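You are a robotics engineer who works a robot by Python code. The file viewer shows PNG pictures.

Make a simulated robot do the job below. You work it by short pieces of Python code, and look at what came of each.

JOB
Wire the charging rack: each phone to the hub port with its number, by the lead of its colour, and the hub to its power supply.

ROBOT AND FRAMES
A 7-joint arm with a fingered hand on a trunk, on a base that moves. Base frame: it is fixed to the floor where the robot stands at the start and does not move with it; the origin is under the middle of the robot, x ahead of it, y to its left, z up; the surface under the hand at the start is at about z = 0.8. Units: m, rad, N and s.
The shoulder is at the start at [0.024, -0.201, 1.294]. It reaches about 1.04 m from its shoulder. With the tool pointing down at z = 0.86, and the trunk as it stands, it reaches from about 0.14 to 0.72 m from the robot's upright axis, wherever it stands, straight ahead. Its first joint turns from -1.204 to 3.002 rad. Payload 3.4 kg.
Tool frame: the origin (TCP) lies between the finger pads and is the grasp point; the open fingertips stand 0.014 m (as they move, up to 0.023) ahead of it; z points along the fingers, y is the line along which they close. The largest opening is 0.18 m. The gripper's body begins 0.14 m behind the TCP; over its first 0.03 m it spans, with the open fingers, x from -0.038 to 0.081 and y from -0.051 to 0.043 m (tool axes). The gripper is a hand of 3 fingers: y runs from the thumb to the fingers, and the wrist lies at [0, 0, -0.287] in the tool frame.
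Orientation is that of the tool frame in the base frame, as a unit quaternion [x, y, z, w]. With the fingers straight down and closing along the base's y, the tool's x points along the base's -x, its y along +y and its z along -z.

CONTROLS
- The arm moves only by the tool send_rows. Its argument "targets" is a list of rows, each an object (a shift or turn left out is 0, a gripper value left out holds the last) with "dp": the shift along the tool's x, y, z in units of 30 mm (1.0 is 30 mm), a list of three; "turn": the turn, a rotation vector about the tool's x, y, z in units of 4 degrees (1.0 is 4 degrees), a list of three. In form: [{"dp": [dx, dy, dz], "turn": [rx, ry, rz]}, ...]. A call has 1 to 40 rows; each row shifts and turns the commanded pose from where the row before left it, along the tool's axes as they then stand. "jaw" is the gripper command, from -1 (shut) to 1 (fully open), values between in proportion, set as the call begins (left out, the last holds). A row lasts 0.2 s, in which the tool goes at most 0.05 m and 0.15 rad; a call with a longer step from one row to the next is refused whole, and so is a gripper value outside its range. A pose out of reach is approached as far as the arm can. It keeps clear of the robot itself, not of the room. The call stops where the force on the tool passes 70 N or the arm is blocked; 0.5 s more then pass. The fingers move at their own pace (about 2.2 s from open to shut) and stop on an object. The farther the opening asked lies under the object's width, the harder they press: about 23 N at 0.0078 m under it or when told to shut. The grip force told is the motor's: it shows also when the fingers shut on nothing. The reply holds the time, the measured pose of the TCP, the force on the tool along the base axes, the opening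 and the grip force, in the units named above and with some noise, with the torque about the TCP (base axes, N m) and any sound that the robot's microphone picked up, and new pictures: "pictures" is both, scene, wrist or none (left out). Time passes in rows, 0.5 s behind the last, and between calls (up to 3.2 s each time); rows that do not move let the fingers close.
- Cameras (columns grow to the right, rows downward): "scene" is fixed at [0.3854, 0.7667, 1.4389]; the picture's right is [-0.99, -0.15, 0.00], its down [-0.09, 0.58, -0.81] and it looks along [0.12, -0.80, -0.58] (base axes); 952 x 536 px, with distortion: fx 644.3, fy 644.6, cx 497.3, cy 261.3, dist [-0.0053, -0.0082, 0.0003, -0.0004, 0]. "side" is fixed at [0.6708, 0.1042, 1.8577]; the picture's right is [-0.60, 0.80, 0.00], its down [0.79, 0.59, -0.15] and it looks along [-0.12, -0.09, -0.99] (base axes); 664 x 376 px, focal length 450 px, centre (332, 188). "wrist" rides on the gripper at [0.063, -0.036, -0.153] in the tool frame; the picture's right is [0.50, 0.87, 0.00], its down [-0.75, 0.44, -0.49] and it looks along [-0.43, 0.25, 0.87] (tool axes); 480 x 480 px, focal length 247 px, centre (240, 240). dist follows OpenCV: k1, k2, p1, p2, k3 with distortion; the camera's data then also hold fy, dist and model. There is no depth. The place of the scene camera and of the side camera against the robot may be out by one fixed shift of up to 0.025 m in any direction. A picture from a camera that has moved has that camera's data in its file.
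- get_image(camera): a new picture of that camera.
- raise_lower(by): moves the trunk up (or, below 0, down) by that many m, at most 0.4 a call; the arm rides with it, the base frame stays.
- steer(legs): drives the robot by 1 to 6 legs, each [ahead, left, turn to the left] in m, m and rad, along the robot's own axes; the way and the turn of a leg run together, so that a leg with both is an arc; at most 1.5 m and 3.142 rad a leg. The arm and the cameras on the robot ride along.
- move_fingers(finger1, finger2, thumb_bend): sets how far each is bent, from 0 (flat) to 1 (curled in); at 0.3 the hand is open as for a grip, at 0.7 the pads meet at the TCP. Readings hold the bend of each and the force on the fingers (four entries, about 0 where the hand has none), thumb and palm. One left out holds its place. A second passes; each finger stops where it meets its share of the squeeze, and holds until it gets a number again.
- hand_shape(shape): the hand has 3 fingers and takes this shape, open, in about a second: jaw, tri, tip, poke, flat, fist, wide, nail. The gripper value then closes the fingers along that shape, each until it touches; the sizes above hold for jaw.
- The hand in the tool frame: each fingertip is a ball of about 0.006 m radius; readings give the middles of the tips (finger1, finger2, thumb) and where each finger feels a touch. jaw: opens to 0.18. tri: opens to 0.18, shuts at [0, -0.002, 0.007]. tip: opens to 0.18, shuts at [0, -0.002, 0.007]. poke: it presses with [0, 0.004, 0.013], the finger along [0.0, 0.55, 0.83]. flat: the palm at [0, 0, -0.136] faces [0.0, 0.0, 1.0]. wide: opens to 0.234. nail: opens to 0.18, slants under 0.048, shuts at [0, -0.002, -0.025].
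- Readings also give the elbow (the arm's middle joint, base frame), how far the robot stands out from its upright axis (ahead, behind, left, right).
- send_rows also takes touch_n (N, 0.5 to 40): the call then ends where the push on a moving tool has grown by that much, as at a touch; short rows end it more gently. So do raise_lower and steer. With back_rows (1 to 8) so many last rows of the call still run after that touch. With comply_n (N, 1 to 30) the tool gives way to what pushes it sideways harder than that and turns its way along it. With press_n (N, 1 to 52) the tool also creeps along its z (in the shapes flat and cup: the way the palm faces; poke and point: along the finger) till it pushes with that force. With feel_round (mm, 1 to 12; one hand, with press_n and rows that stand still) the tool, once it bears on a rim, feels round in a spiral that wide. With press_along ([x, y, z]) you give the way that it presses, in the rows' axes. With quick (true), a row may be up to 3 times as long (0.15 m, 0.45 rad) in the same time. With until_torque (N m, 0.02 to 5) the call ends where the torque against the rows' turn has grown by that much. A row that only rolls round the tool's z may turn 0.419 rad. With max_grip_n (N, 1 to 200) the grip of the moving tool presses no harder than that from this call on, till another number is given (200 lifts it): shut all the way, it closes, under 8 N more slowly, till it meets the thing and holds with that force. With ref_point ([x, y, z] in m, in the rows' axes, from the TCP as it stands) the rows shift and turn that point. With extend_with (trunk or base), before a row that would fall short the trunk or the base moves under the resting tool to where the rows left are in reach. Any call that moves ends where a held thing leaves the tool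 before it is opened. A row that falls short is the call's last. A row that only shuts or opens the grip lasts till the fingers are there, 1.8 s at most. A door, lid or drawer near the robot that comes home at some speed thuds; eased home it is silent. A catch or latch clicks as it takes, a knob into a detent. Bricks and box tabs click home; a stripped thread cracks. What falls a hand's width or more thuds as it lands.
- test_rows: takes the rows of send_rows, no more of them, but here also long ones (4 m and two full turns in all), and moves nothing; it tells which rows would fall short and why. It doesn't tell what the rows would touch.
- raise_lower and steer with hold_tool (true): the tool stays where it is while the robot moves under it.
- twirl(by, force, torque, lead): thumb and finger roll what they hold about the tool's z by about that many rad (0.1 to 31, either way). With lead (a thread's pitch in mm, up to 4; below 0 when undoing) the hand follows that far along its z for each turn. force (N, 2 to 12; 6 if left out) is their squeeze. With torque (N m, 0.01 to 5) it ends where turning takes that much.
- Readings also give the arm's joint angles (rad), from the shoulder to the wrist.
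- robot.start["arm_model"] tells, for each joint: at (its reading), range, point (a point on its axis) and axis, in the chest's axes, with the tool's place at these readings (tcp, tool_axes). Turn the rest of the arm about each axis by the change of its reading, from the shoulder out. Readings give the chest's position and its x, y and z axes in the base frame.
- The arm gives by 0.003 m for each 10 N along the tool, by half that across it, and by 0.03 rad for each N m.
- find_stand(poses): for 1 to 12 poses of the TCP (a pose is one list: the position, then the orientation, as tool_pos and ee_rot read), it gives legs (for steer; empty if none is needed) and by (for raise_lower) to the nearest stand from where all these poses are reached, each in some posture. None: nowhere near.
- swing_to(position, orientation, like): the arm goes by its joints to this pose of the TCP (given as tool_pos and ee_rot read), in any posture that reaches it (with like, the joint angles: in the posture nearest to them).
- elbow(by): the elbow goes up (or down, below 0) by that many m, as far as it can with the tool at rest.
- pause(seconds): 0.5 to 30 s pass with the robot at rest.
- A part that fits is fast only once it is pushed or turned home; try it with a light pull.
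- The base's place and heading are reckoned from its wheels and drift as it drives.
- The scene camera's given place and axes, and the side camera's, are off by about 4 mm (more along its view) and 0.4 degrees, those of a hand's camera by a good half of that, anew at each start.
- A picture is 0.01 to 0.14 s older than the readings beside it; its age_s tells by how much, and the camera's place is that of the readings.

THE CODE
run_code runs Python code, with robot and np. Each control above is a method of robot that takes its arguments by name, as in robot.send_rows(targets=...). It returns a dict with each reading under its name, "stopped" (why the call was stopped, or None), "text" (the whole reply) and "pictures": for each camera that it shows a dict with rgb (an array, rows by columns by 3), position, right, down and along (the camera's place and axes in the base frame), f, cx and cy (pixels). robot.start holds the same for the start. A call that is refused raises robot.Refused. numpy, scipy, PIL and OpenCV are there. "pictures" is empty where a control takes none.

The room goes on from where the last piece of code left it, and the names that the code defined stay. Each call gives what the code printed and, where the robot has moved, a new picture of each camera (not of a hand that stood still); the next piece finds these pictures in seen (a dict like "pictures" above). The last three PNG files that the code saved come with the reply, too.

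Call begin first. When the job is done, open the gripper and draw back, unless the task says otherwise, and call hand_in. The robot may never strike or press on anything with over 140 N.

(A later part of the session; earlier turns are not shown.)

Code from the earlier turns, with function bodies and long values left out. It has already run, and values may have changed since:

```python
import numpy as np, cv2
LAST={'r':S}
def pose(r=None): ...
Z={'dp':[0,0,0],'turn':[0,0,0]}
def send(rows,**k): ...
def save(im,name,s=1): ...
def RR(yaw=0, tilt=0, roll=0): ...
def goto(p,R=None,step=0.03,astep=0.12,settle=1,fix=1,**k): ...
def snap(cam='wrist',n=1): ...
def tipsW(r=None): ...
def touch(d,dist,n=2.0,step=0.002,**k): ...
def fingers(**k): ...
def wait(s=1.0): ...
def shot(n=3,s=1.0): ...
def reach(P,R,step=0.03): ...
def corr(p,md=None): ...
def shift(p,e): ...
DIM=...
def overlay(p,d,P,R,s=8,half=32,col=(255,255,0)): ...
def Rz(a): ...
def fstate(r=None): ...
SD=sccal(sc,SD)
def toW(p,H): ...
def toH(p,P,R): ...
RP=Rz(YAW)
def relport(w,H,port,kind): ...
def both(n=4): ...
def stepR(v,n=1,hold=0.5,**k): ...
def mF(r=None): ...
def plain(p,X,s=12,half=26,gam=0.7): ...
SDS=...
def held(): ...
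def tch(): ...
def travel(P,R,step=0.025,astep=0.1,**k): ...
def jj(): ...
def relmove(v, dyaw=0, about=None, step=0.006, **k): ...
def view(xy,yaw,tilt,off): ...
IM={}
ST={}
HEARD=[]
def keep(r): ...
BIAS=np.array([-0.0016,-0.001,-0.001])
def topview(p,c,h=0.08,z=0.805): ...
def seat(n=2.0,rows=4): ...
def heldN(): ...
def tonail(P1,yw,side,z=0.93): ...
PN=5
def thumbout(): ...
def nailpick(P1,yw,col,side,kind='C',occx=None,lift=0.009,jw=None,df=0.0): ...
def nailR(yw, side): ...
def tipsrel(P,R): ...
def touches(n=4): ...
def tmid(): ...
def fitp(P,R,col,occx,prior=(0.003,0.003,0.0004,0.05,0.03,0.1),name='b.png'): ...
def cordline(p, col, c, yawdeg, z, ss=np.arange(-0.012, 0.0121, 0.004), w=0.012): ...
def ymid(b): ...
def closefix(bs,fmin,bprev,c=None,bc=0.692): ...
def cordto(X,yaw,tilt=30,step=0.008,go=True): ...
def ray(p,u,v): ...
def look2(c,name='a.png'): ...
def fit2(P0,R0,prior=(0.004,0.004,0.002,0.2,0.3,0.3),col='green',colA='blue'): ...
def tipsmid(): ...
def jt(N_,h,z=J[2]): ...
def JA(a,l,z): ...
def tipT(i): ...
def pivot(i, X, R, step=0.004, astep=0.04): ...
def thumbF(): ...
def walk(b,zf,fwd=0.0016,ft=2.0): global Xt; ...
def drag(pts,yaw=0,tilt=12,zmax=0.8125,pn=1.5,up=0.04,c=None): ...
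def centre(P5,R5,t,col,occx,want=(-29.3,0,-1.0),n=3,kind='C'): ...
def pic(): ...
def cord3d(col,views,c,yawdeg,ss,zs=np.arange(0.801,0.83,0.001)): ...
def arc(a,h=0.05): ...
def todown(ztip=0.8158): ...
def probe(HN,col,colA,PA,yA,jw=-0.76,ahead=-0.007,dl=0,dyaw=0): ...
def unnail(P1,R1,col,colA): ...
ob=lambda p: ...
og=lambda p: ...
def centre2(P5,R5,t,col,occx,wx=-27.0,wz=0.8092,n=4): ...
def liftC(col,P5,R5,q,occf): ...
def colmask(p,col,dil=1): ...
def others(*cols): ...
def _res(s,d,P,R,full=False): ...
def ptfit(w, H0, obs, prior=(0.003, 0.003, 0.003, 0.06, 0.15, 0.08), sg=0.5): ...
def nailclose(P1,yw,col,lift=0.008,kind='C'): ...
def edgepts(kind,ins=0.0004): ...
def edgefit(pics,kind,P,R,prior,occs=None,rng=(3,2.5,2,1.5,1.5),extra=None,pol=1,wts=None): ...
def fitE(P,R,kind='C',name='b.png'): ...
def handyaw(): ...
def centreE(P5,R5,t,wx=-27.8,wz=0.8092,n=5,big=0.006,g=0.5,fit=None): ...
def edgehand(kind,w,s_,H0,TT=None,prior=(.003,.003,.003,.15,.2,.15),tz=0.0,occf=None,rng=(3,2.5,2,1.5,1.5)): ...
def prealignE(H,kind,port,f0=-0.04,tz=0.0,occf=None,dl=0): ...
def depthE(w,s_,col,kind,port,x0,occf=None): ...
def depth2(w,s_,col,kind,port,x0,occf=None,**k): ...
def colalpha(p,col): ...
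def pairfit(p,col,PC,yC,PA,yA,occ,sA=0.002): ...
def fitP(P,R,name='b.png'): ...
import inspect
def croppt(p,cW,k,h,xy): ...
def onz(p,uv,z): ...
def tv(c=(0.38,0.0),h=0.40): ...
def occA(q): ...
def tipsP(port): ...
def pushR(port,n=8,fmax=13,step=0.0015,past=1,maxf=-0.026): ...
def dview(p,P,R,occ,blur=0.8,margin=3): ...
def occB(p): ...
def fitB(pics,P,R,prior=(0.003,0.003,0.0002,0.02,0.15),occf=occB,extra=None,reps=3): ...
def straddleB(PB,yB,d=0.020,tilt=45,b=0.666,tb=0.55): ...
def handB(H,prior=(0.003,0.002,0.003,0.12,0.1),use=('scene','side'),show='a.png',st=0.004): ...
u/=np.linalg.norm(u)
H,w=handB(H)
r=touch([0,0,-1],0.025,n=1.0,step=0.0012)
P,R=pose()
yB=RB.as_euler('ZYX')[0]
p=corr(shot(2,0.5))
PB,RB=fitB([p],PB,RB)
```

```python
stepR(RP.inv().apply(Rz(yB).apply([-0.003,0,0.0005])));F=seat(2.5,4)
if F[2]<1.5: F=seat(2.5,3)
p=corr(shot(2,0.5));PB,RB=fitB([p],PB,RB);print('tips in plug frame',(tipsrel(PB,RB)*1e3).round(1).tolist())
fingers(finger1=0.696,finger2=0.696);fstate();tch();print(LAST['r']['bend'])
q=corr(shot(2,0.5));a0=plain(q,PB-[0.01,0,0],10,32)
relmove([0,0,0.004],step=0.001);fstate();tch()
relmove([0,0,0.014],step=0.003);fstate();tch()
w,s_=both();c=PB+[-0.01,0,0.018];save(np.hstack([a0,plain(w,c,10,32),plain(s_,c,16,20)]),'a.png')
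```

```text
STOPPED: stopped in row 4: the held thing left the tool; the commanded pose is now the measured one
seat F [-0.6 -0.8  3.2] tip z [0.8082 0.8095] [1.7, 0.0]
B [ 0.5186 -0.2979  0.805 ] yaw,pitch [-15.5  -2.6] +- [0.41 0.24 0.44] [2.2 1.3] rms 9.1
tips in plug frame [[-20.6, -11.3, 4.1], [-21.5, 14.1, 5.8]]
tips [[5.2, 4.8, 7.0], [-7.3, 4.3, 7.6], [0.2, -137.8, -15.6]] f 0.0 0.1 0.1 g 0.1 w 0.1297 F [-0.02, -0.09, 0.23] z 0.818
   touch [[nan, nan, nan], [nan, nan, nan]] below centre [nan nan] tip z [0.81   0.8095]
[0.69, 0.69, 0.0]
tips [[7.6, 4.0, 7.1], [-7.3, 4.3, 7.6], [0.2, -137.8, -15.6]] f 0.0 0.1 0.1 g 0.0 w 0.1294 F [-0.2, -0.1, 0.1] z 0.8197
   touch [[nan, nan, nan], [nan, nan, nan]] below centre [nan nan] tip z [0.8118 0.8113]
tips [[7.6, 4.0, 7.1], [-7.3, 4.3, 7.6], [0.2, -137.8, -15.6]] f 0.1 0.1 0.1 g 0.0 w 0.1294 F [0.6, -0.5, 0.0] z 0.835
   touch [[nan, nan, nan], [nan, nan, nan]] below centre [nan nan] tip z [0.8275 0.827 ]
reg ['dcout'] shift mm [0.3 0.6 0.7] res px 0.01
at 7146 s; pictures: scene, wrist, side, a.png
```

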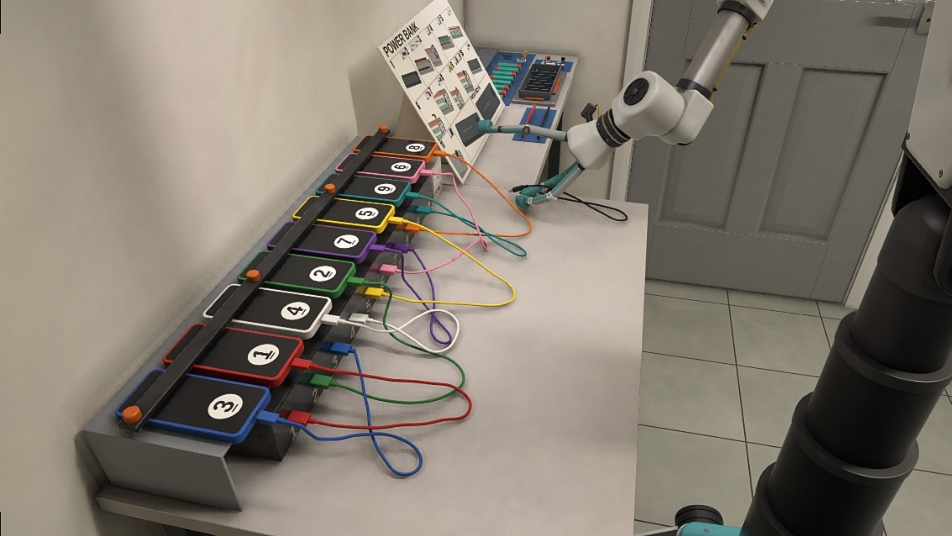

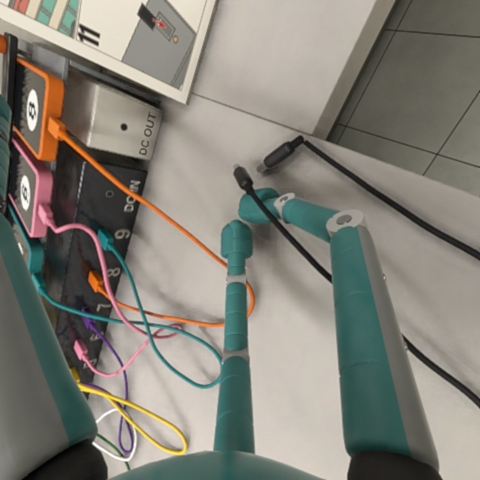

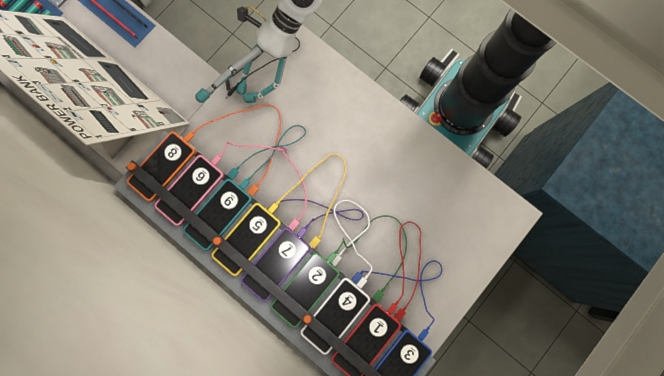

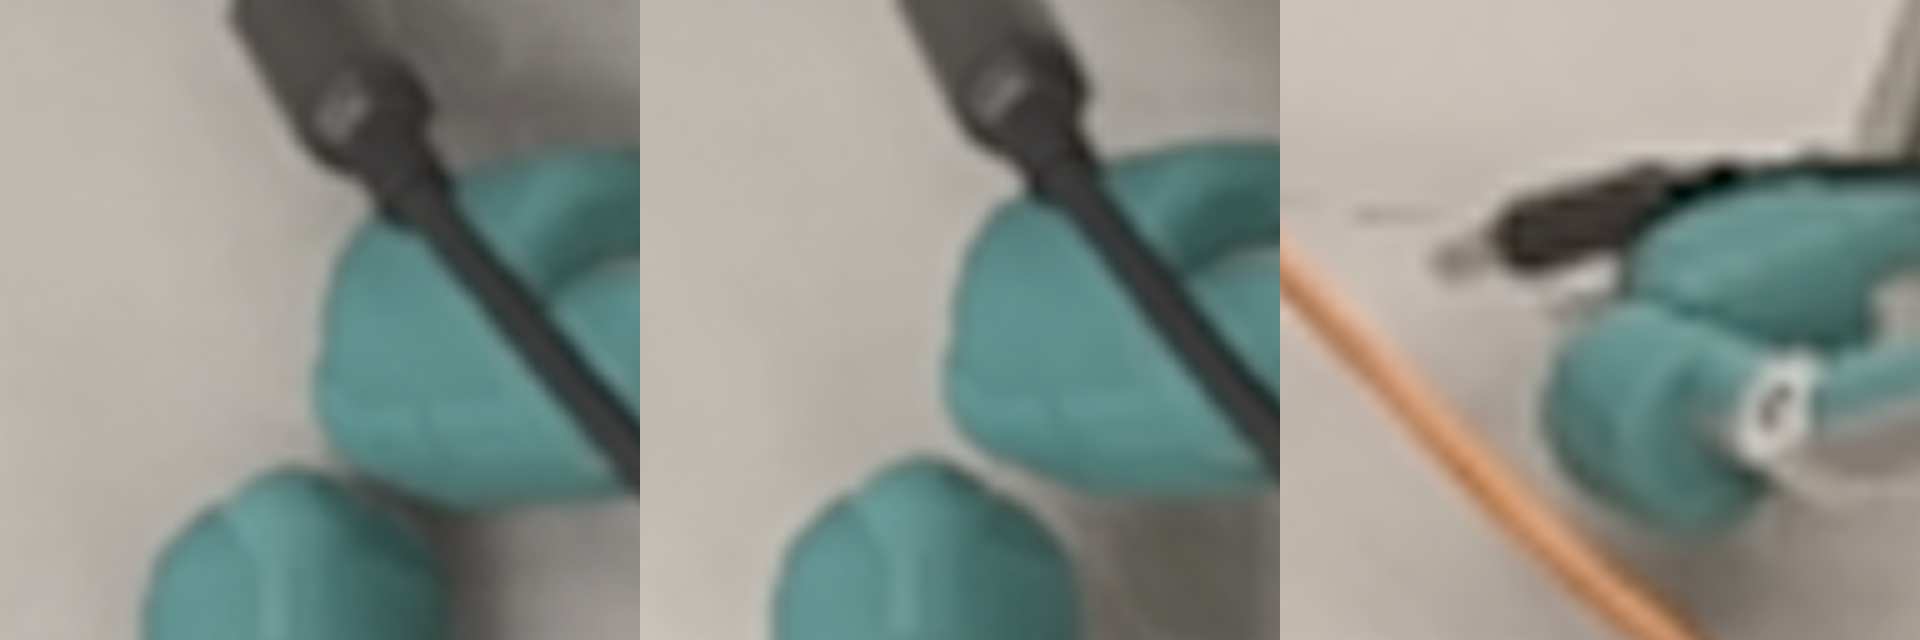

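```python
relmove([0,0,-0.012],step=0.003)
for b in (0.66,0.63,0.60): fingers(finger1=b,finger2=0.66)
p=corr(shot(2,0.6));save(topview(p,(0.51,-0.31),0.12,0.804),'a.png');fstate();print(tipsW().round(4))
```

```text
tips [[24.5, 13.9, 6.7], [-12.8, 9.0, 7.3], [0.2, -137.8, -15.6]] f 0.0 0.0 0.1 g 0.1 w 0.1411 F [-0.08, -0.03, 0.2] z 0.826
[[ 0.4878 -0.3148  0.8112]
 [ 0.5001 -0.2794  0.8146]
 [ 0.5819 -0.313   0.9347]]
at 7154 s; pictures: scene, wrist, side, a.png
```

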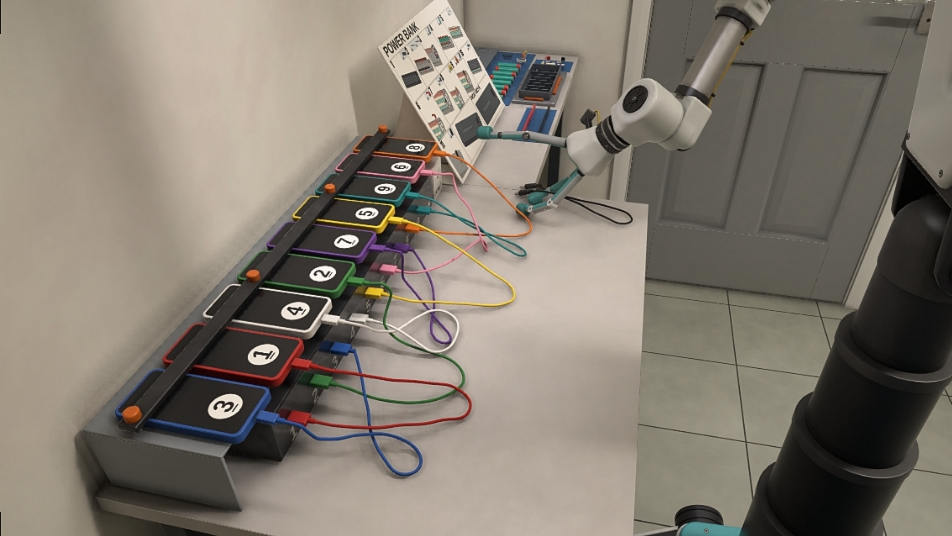

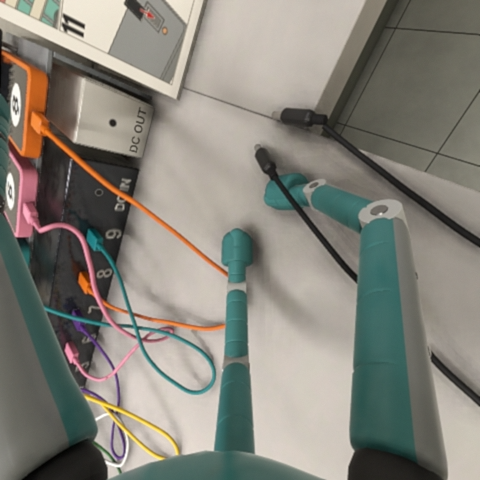

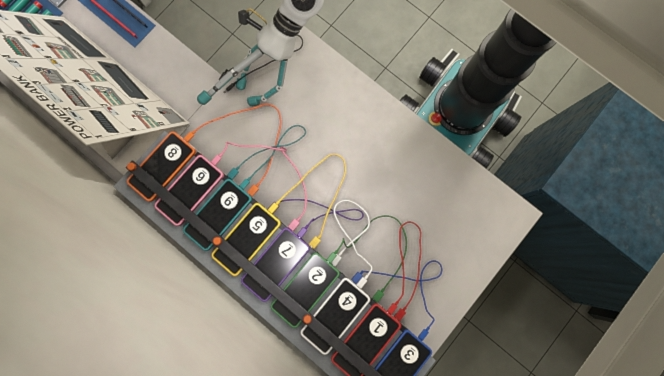

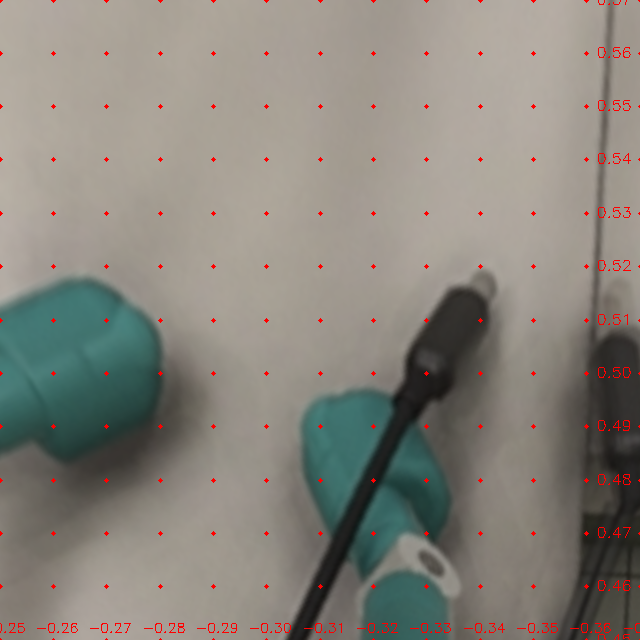

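```python
ims=[]
def tw(c=(0.50,-0.30),h=0.2):
    p=corr(shot(2,0.6));return topview(p,c,h,0.804)
fingers(finger1=0.63,finger2=0.66);fingers(finger1=0.66,finger2=0.66)
relmove([0.008,0.01,0.012],step=0.004);ims.append(tw())
relmove([0.004,0.03,0.018],step=0.004);ims.append(tw())
save(np.hstack(ims),'a.png')
```

```text
at 7164 s; pictures: scene, wrist, side, a.png
```

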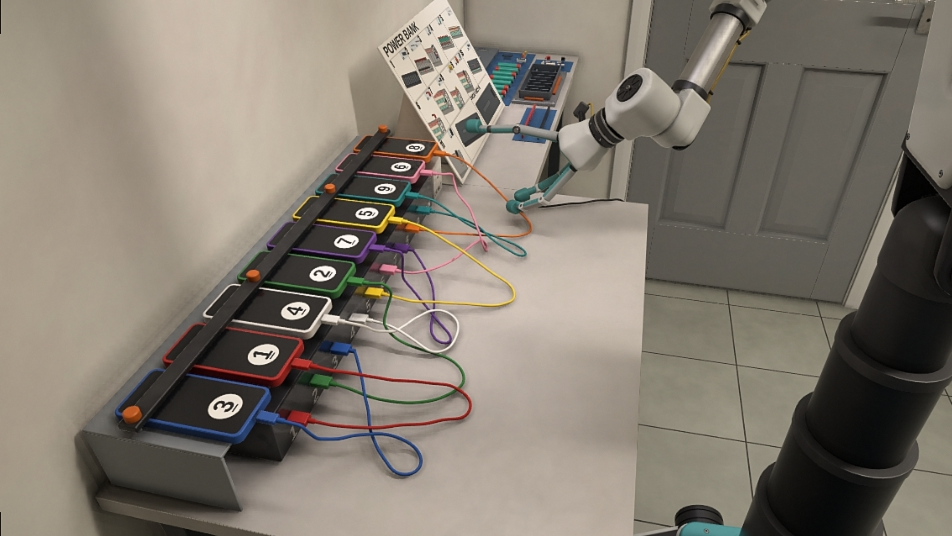

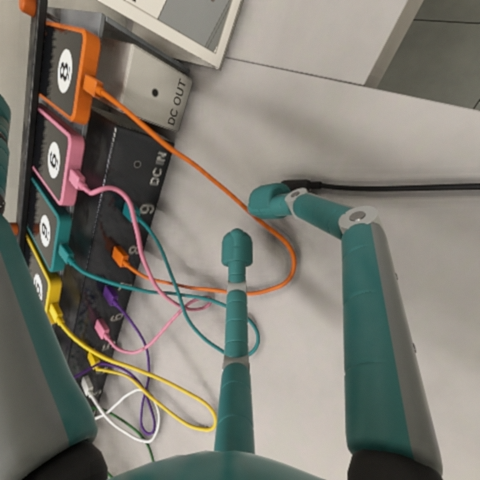

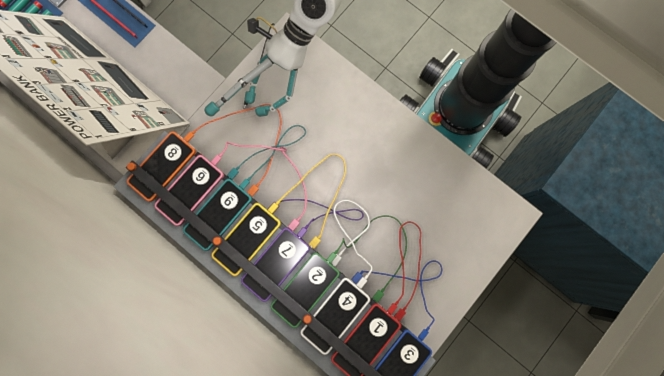

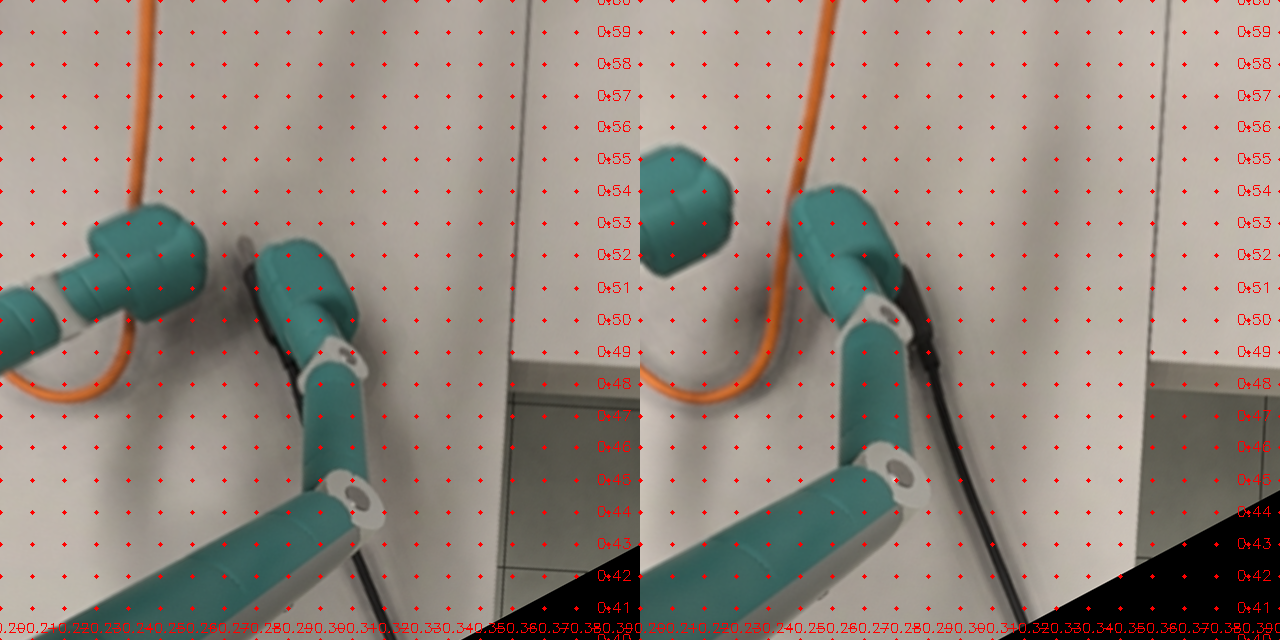

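```python
print(HEARD[-3:])
s0=shift(snap('scene',2),SD)
P,R=pose();goto(P+[-0.01,0.0,0.04],R,fix=0,step=0.015)
keep(robot.hand_shape(shape='poke'))
travel([0.43,-0.26,0.90],RR(0,15,-90),step=0.02,astep=0.12)
p=corr(shot(2,0.5));s1=shift(snap('scene',2),SD)
save(np.hstack([topview(p,(0.43,-0.30),0.24,0.802),np.vstack([plain(s0,np.array([0.43,-0.32,0.80]),4,80)[160:480],plain(s1,np.array([0.43,-0.32,0.80]),4,80)[160:480]])]),'a.png');jj()
```

```text
[(6478.9, 'snap'), (6836.4, 'snap'), (6979.8, 'snap')]
q [0.81, 1.54, -1.49, 2.26, 0.83, -0.92, -2.16] elbow [0.08, -0.42, 1.35]
at 7171 s; pictures: scene, wrist, side, a.png
```

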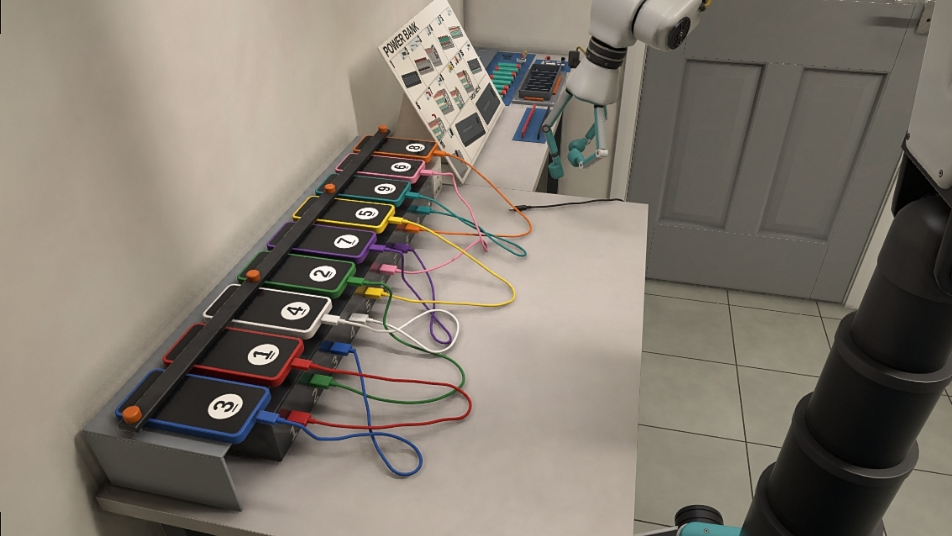

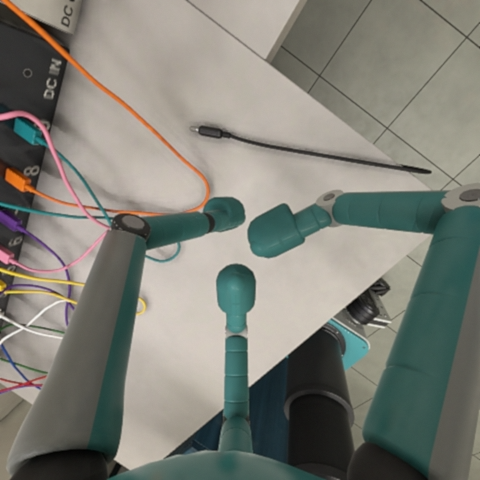

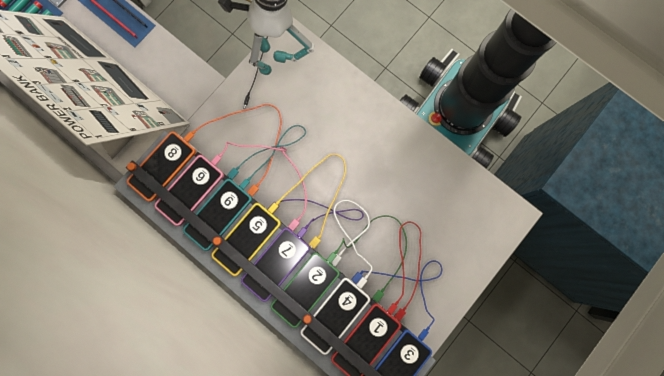

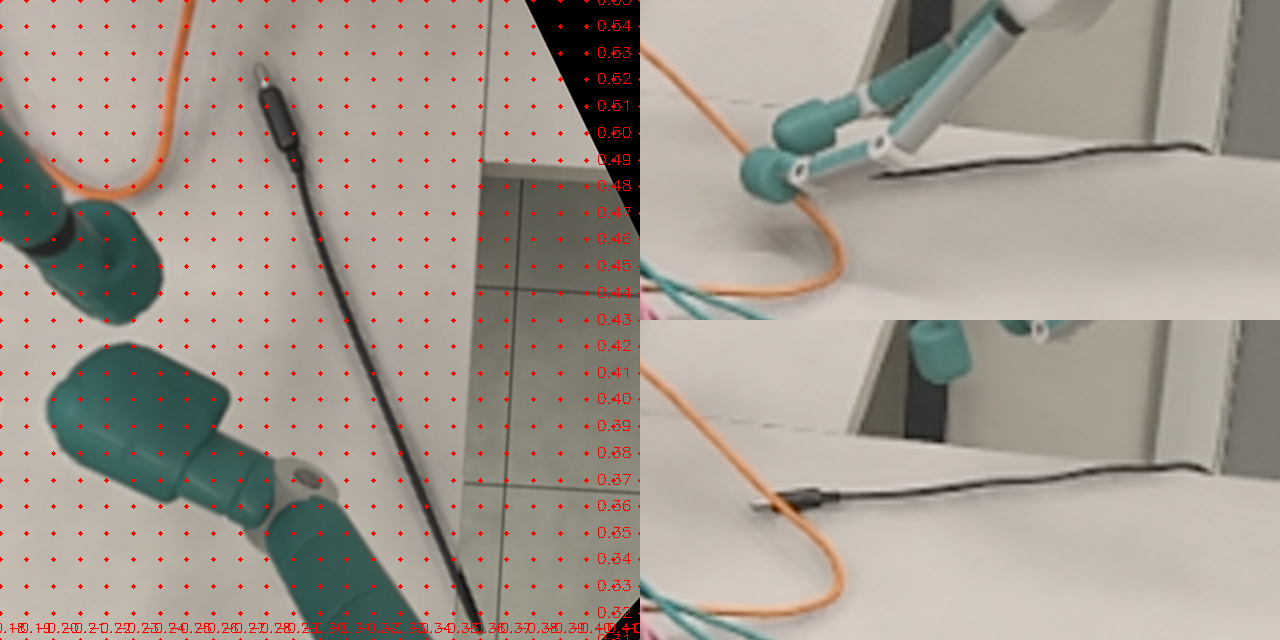

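```python
PB,RB=fitB([p],np.array([0.517,-0.280,0.8042]),Rz(np.radians(20)));yB=RB.as_euler('ZYX')[0]
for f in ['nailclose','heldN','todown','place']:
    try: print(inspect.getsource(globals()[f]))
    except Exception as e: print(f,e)
import dis
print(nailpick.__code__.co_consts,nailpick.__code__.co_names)
for sd_ in (1,2):
    R,b=nailR(yB,sd_);print(sd_,reach(np.r_[PB[:2]-[0.01,0],0.86],R))
```

```text
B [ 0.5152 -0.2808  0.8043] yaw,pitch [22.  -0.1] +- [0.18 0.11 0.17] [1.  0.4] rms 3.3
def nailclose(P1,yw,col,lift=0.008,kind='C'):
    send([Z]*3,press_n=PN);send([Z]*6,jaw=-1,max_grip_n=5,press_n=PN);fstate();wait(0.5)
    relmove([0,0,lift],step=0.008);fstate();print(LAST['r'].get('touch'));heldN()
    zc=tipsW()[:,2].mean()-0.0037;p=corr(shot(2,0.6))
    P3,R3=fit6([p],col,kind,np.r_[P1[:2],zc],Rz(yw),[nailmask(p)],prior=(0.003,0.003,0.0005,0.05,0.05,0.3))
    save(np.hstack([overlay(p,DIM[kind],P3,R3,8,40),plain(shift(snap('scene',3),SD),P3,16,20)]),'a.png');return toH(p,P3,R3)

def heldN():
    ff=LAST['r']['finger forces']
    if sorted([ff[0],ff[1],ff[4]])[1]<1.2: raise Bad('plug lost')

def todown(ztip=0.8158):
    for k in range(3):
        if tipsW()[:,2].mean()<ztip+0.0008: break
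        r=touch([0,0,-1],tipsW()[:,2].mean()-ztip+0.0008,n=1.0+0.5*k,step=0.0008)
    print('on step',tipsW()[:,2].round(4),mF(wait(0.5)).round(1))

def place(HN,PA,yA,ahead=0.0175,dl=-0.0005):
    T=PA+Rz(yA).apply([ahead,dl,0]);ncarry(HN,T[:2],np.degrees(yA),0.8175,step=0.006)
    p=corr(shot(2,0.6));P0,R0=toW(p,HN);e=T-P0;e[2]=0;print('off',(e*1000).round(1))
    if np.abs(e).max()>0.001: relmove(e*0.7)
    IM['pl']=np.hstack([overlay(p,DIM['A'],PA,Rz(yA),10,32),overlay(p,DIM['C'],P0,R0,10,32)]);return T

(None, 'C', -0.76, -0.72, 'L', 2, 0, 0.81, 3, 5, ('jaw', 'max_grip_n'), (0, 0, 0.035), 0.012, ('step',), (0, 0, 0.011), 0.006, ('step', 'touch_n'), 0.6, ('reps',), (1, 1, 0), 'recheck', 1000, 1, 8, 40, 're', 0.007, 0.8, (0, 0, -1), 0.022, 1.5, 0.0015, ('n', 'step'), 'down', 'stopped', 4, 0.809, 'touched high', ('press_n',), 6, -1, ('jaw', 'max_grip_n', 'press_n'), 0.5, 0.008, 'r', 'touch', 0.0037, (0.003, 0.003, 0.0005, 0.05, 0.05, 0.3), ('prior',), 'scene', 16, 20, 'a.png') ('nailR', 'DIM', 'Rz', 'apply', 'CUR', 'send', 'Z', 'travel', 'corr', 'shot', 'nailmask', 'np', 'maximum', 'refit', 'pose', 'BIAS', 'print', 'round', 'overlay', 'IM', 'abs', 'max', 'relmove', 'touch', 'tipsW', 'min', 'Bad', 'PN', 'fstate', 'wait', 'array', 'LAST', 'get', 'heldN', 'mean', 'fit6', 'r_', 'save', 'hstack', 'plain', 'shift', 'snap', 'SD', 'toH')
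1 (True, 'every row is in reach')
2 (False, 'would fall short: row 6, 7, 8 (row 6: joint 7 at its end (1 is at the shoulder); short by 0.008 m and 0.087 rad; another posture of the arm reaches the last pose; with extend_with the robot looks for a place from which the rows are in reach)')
at 7171 s; pictures: scene, wrist, side
```

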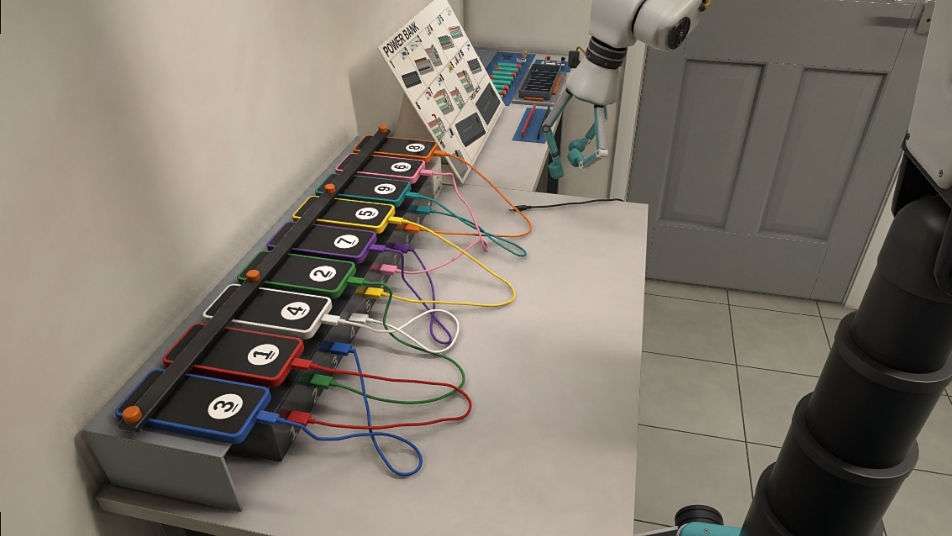

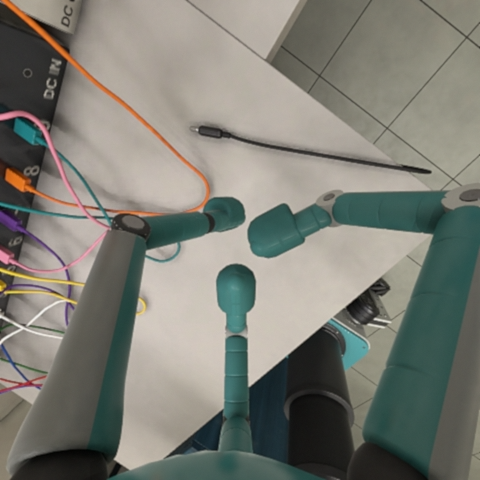

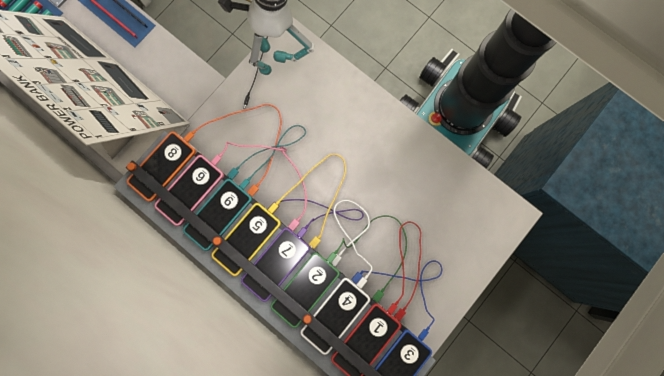

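```python
def nailoverB(PB,yB,side,jw=-0.76):
    R,b=nailR(yB,side);G=PB+Rz(yB).apply([-DIM['B']['L']/2,0,0]);G[2]=0.81
    send([Z]*3,jaw=jw,max_grip_n=5)
    travel(G+[0,0,0.035]-R.apply(b),R,step=0.012);travel(G+[0,0,0.011]-R.apply(b),R,step=0.006,touch_n=3)
    for i in range(2):
        p=corr(shot(2,0.6));PB,RB=fitB([p],PB,Rz(yB),prior=(0.002,0.002,0.0002,0.02,0.05));P,Rm=pose();e=(PB+RB.apply([-DIM['B']['L']/2,0,0])-(P+Rm.apply(b+BIAS*0.6)))*[1,1,0];print('recheck',(e*1e3).round(1))
        if np.abs(e).max()<0.0013 or np.abs(e).max()>0.007: break
        relmove(e*0.7)
    r=touch([0,0,-1],0.022,n=1.5,step=0.0015);print('down',r['stopped'] is not None,tipsW()[:,2].round(4))
    p=corr(shot(2,0.6));PB,RB=fitB([p],PB,Rz(yB),prior=(0.002,0.002,0.0002,0.02,0.05));t=RB.inv().apply(tipsW()-PB);print('tips',(t*1e3).round(1).tolist())
    save(np.hstack([overlay(p,DIM['B'],PB,RB,10,32),plain(shift(snap('scene',3),SD),PB,10,32)]),'a.png');return PB,RB
tonail(PB,yB,1,z=0.91)
PB,RB=nailoverB(PB,yB,1);jj()
```

```text
q [1.02, 1.29, -1.4, 1.92, 1.29, -1.28, -2.35] elbow [0.17, -0.4, 1.31]
B [ 0.5205 -0.2808  0.8041] yaw,pitch [24.6 -1.1] +- [0.61 0.72 0.63] [3.2 2.7] rms 12.3
recheck [ 5.1 -0.3 -0. ]
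B [ 0.5228 -0.2798  0.8041] yaw,pitch [24.2 -1.6] +- [0.68 0.62 0.66] [3.4 2.6] rms 13.0
recheck [ 4.5  1.  -0. ]
down True [0.8077 0.808  0.8078]
B [ 0.5159 -0.2814  0.8039] yaw,pitch [28.9 -0.4] +- [0.38 0.49 0.65] [3.3 2.6] rms 12.8
tips [[-23.4, -10.1, 3.9], [-6.2, 11.7, 4.2], [6.2, -14.3, 3.8]]
q [0.86, 1.11, -1.45, 1.63, 1.2, -1.08, -2.41] elbow [0.2, -0.38, 1.25]
at 7188 s; pictures: scene, wrist, side, a.png
```

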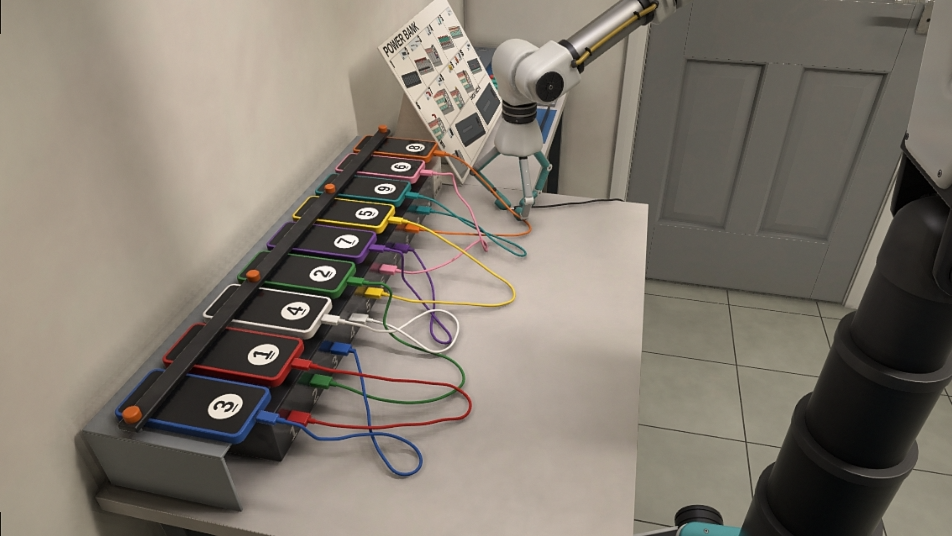

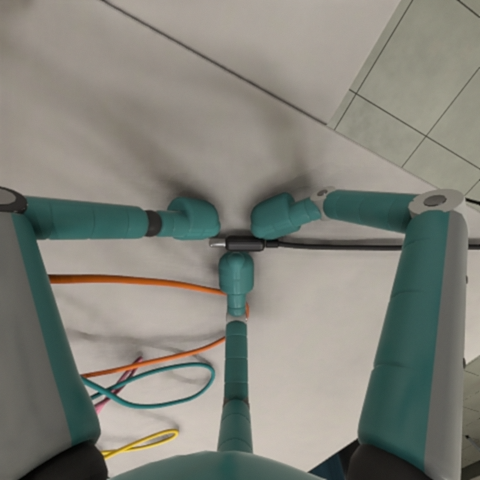

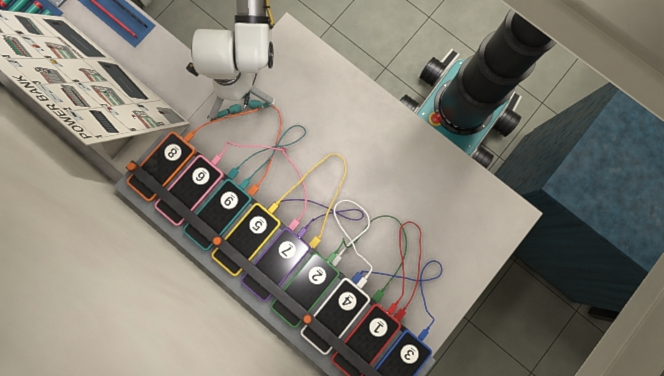

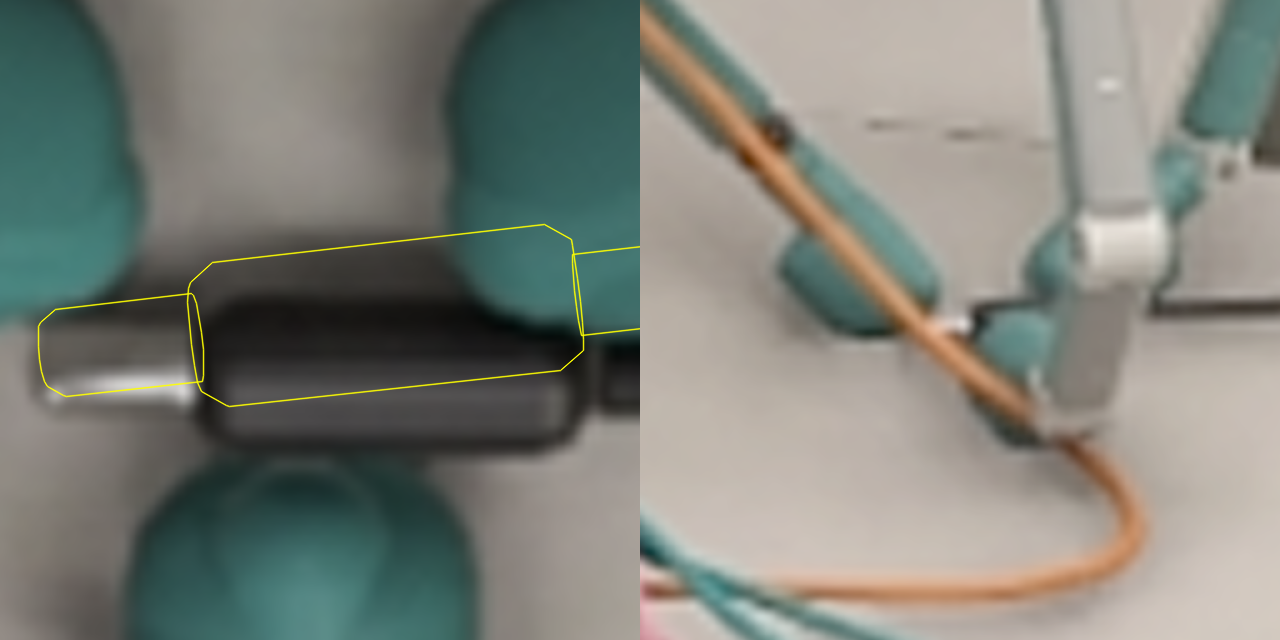

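```python
relmove([0,0,0.002]);relmove(Rz(yB).apply([-0.0042,0.0005,0]))
r=touch([0,0,-1],0.006,n=1.5,step=0.0012);print(tipsW()[:,2].round(4))
c=np.array([0.504,-0.2852,0.8042]);p=corr(shot(2,0.6));a0=plain(p,c,10,32)
send([Z]*3,press_n=PN);send([Z]*6,jaw=-1,max_grip_n=5,press_n=PN);fstate();wait(0.5)
p=corr(shot(2,0.5));a1=plain(p,c,10,32)
relmove([0,0,0.008],step=0.008);fstate();print(LAST['r'].get('touch'))
p=corr(shot(2,0.6));save(np.hstack([a0,a1,plain(p,c+[0,0,0.008],10,32)]),'a.png')
```

```text
[0.807  0.8073 0.8071]
tips [[9.5, 3.3, -26.1], [-10.8, 7.4, -25.0], [0.5, -9.7, -25.3]] f 3.1 8.0 4.8 g 4.9 w 0.0106 F [1.16, 0.02, 4.12] z 0.7804
tips [[8.7, 2.0, -26.0], [-10.8, 7.4, -25.0], [0.2, -9.3, -26.1]] f 2.9 5.8 3.1 g 4.6 w 0.0094 F [0.7, -0.4, 0.2] z 0.7856
[[0.0047, 0.0038, -0.0232], [-0.0086, 0.0057, -0.0236], [-0.0029, -0.0076, -0.0253]]
at 7195 s; pictures: scene, wrist, side, a.png
```

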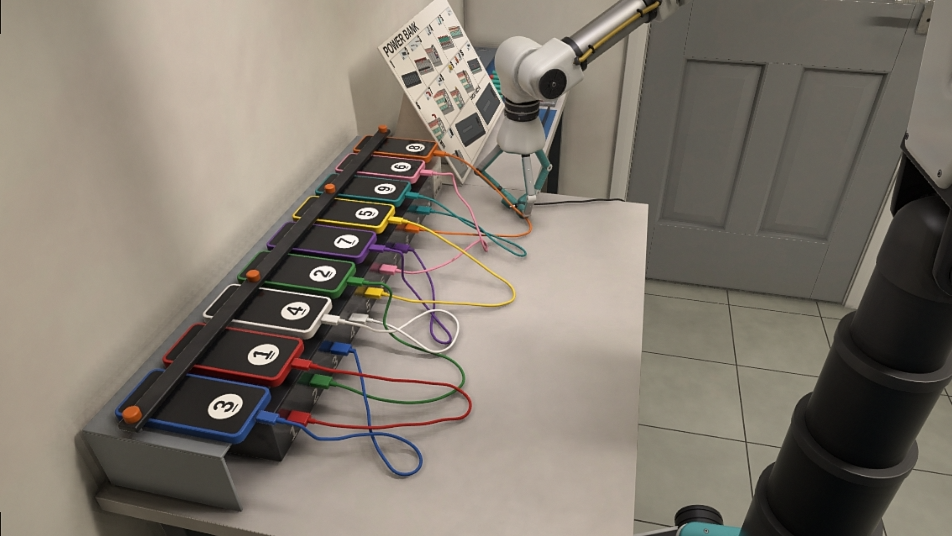

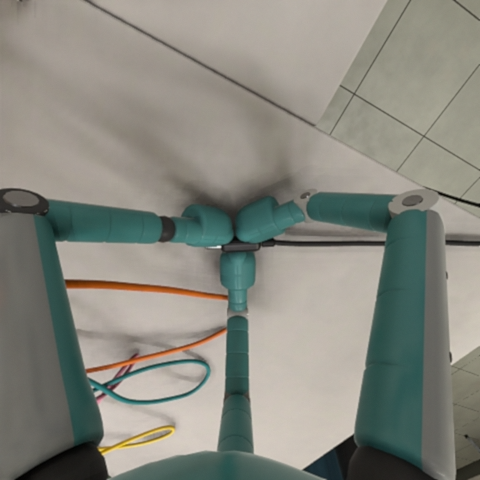

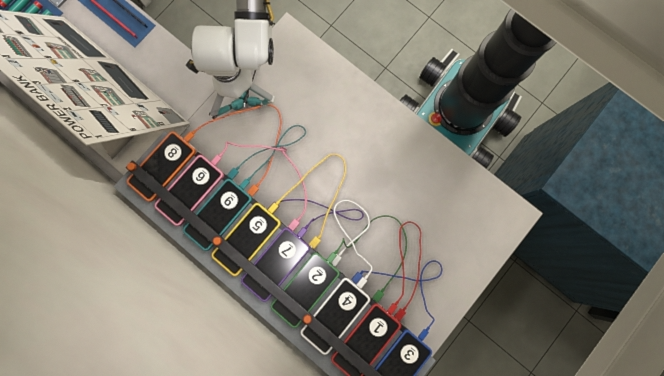

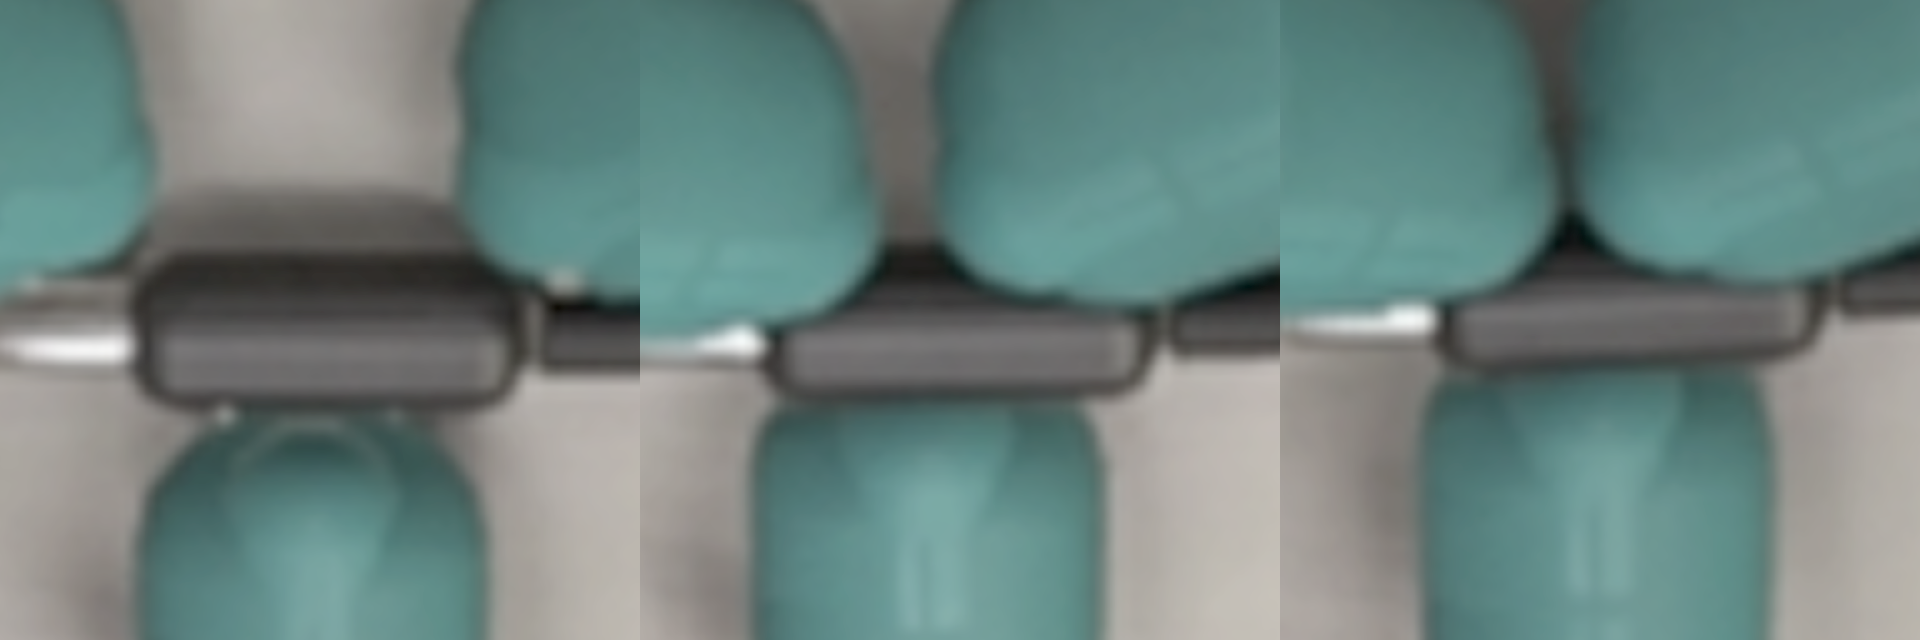

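```python
ims=[];c=np.array([0.40,-0.25,0.80])
for v in ([-0.005,0,0.03],[-0.03,0.04,0.03],[-0.02,0.07,0.02],[-0.01,0.07,0.01]):
    r=relmove(v,step=0.006,touch_n=3) if 'touch_n' in str(inspect.signature(relmove)) or '**' in str(inspect.signature(relmove)) else relmove(v,step=0.006)
    heldN();fstate();ims.append(plain(shift(snap('scene',2),SD),c,3,100))
save(np.hstack(ims[1:]),'a.png');jj();print(pose()[0])
```

```text
tips [[8.0, 2.0, -26.0], [-10.8, 7.4, -25.0], [0.2, -9.3, -26.1]] f 3.2 6.2 2.9 g 5.4 w 0.0088 F [-0.5, 0.2, -0.5] z 0.8176
tips [[8.0, 2.0, -26.0], [-10.8, 7.4, -25.0], [0.2, -9.3, -26.1]] f 3.4 6.1 2.7 g 5.3 w 0.0088 F [0.2, 0.9, -0.4] z 0.8468
tips [[8.0, 2.0, -26.0], [-10.8, 7.4, -25.0], [0.2, -9.3, -26.1]] f 3.6 6.0 2.6 g 4.8 w 0.0087 F [-0.3, 0.3, -0.2] z 0.865
tips [[8.0, 2.0, -26.0], [-10.8, 7.4, -25.0], [0.2, -9.3, -26.1]] f 4.5 7.0 2.7 g 5.4 w 0.0087 F [0.6, 0.6, 0.1] z 0.8755
q [0.9, 1.11, -1.45, 2.19, 1.04, -1.36, -1.87] elbow [0.21, -0.37, 1.26]
[ 0.4406 -0.1104  0.8755]
at 7207 s; pictures: scene, wrist, side, a.png
```

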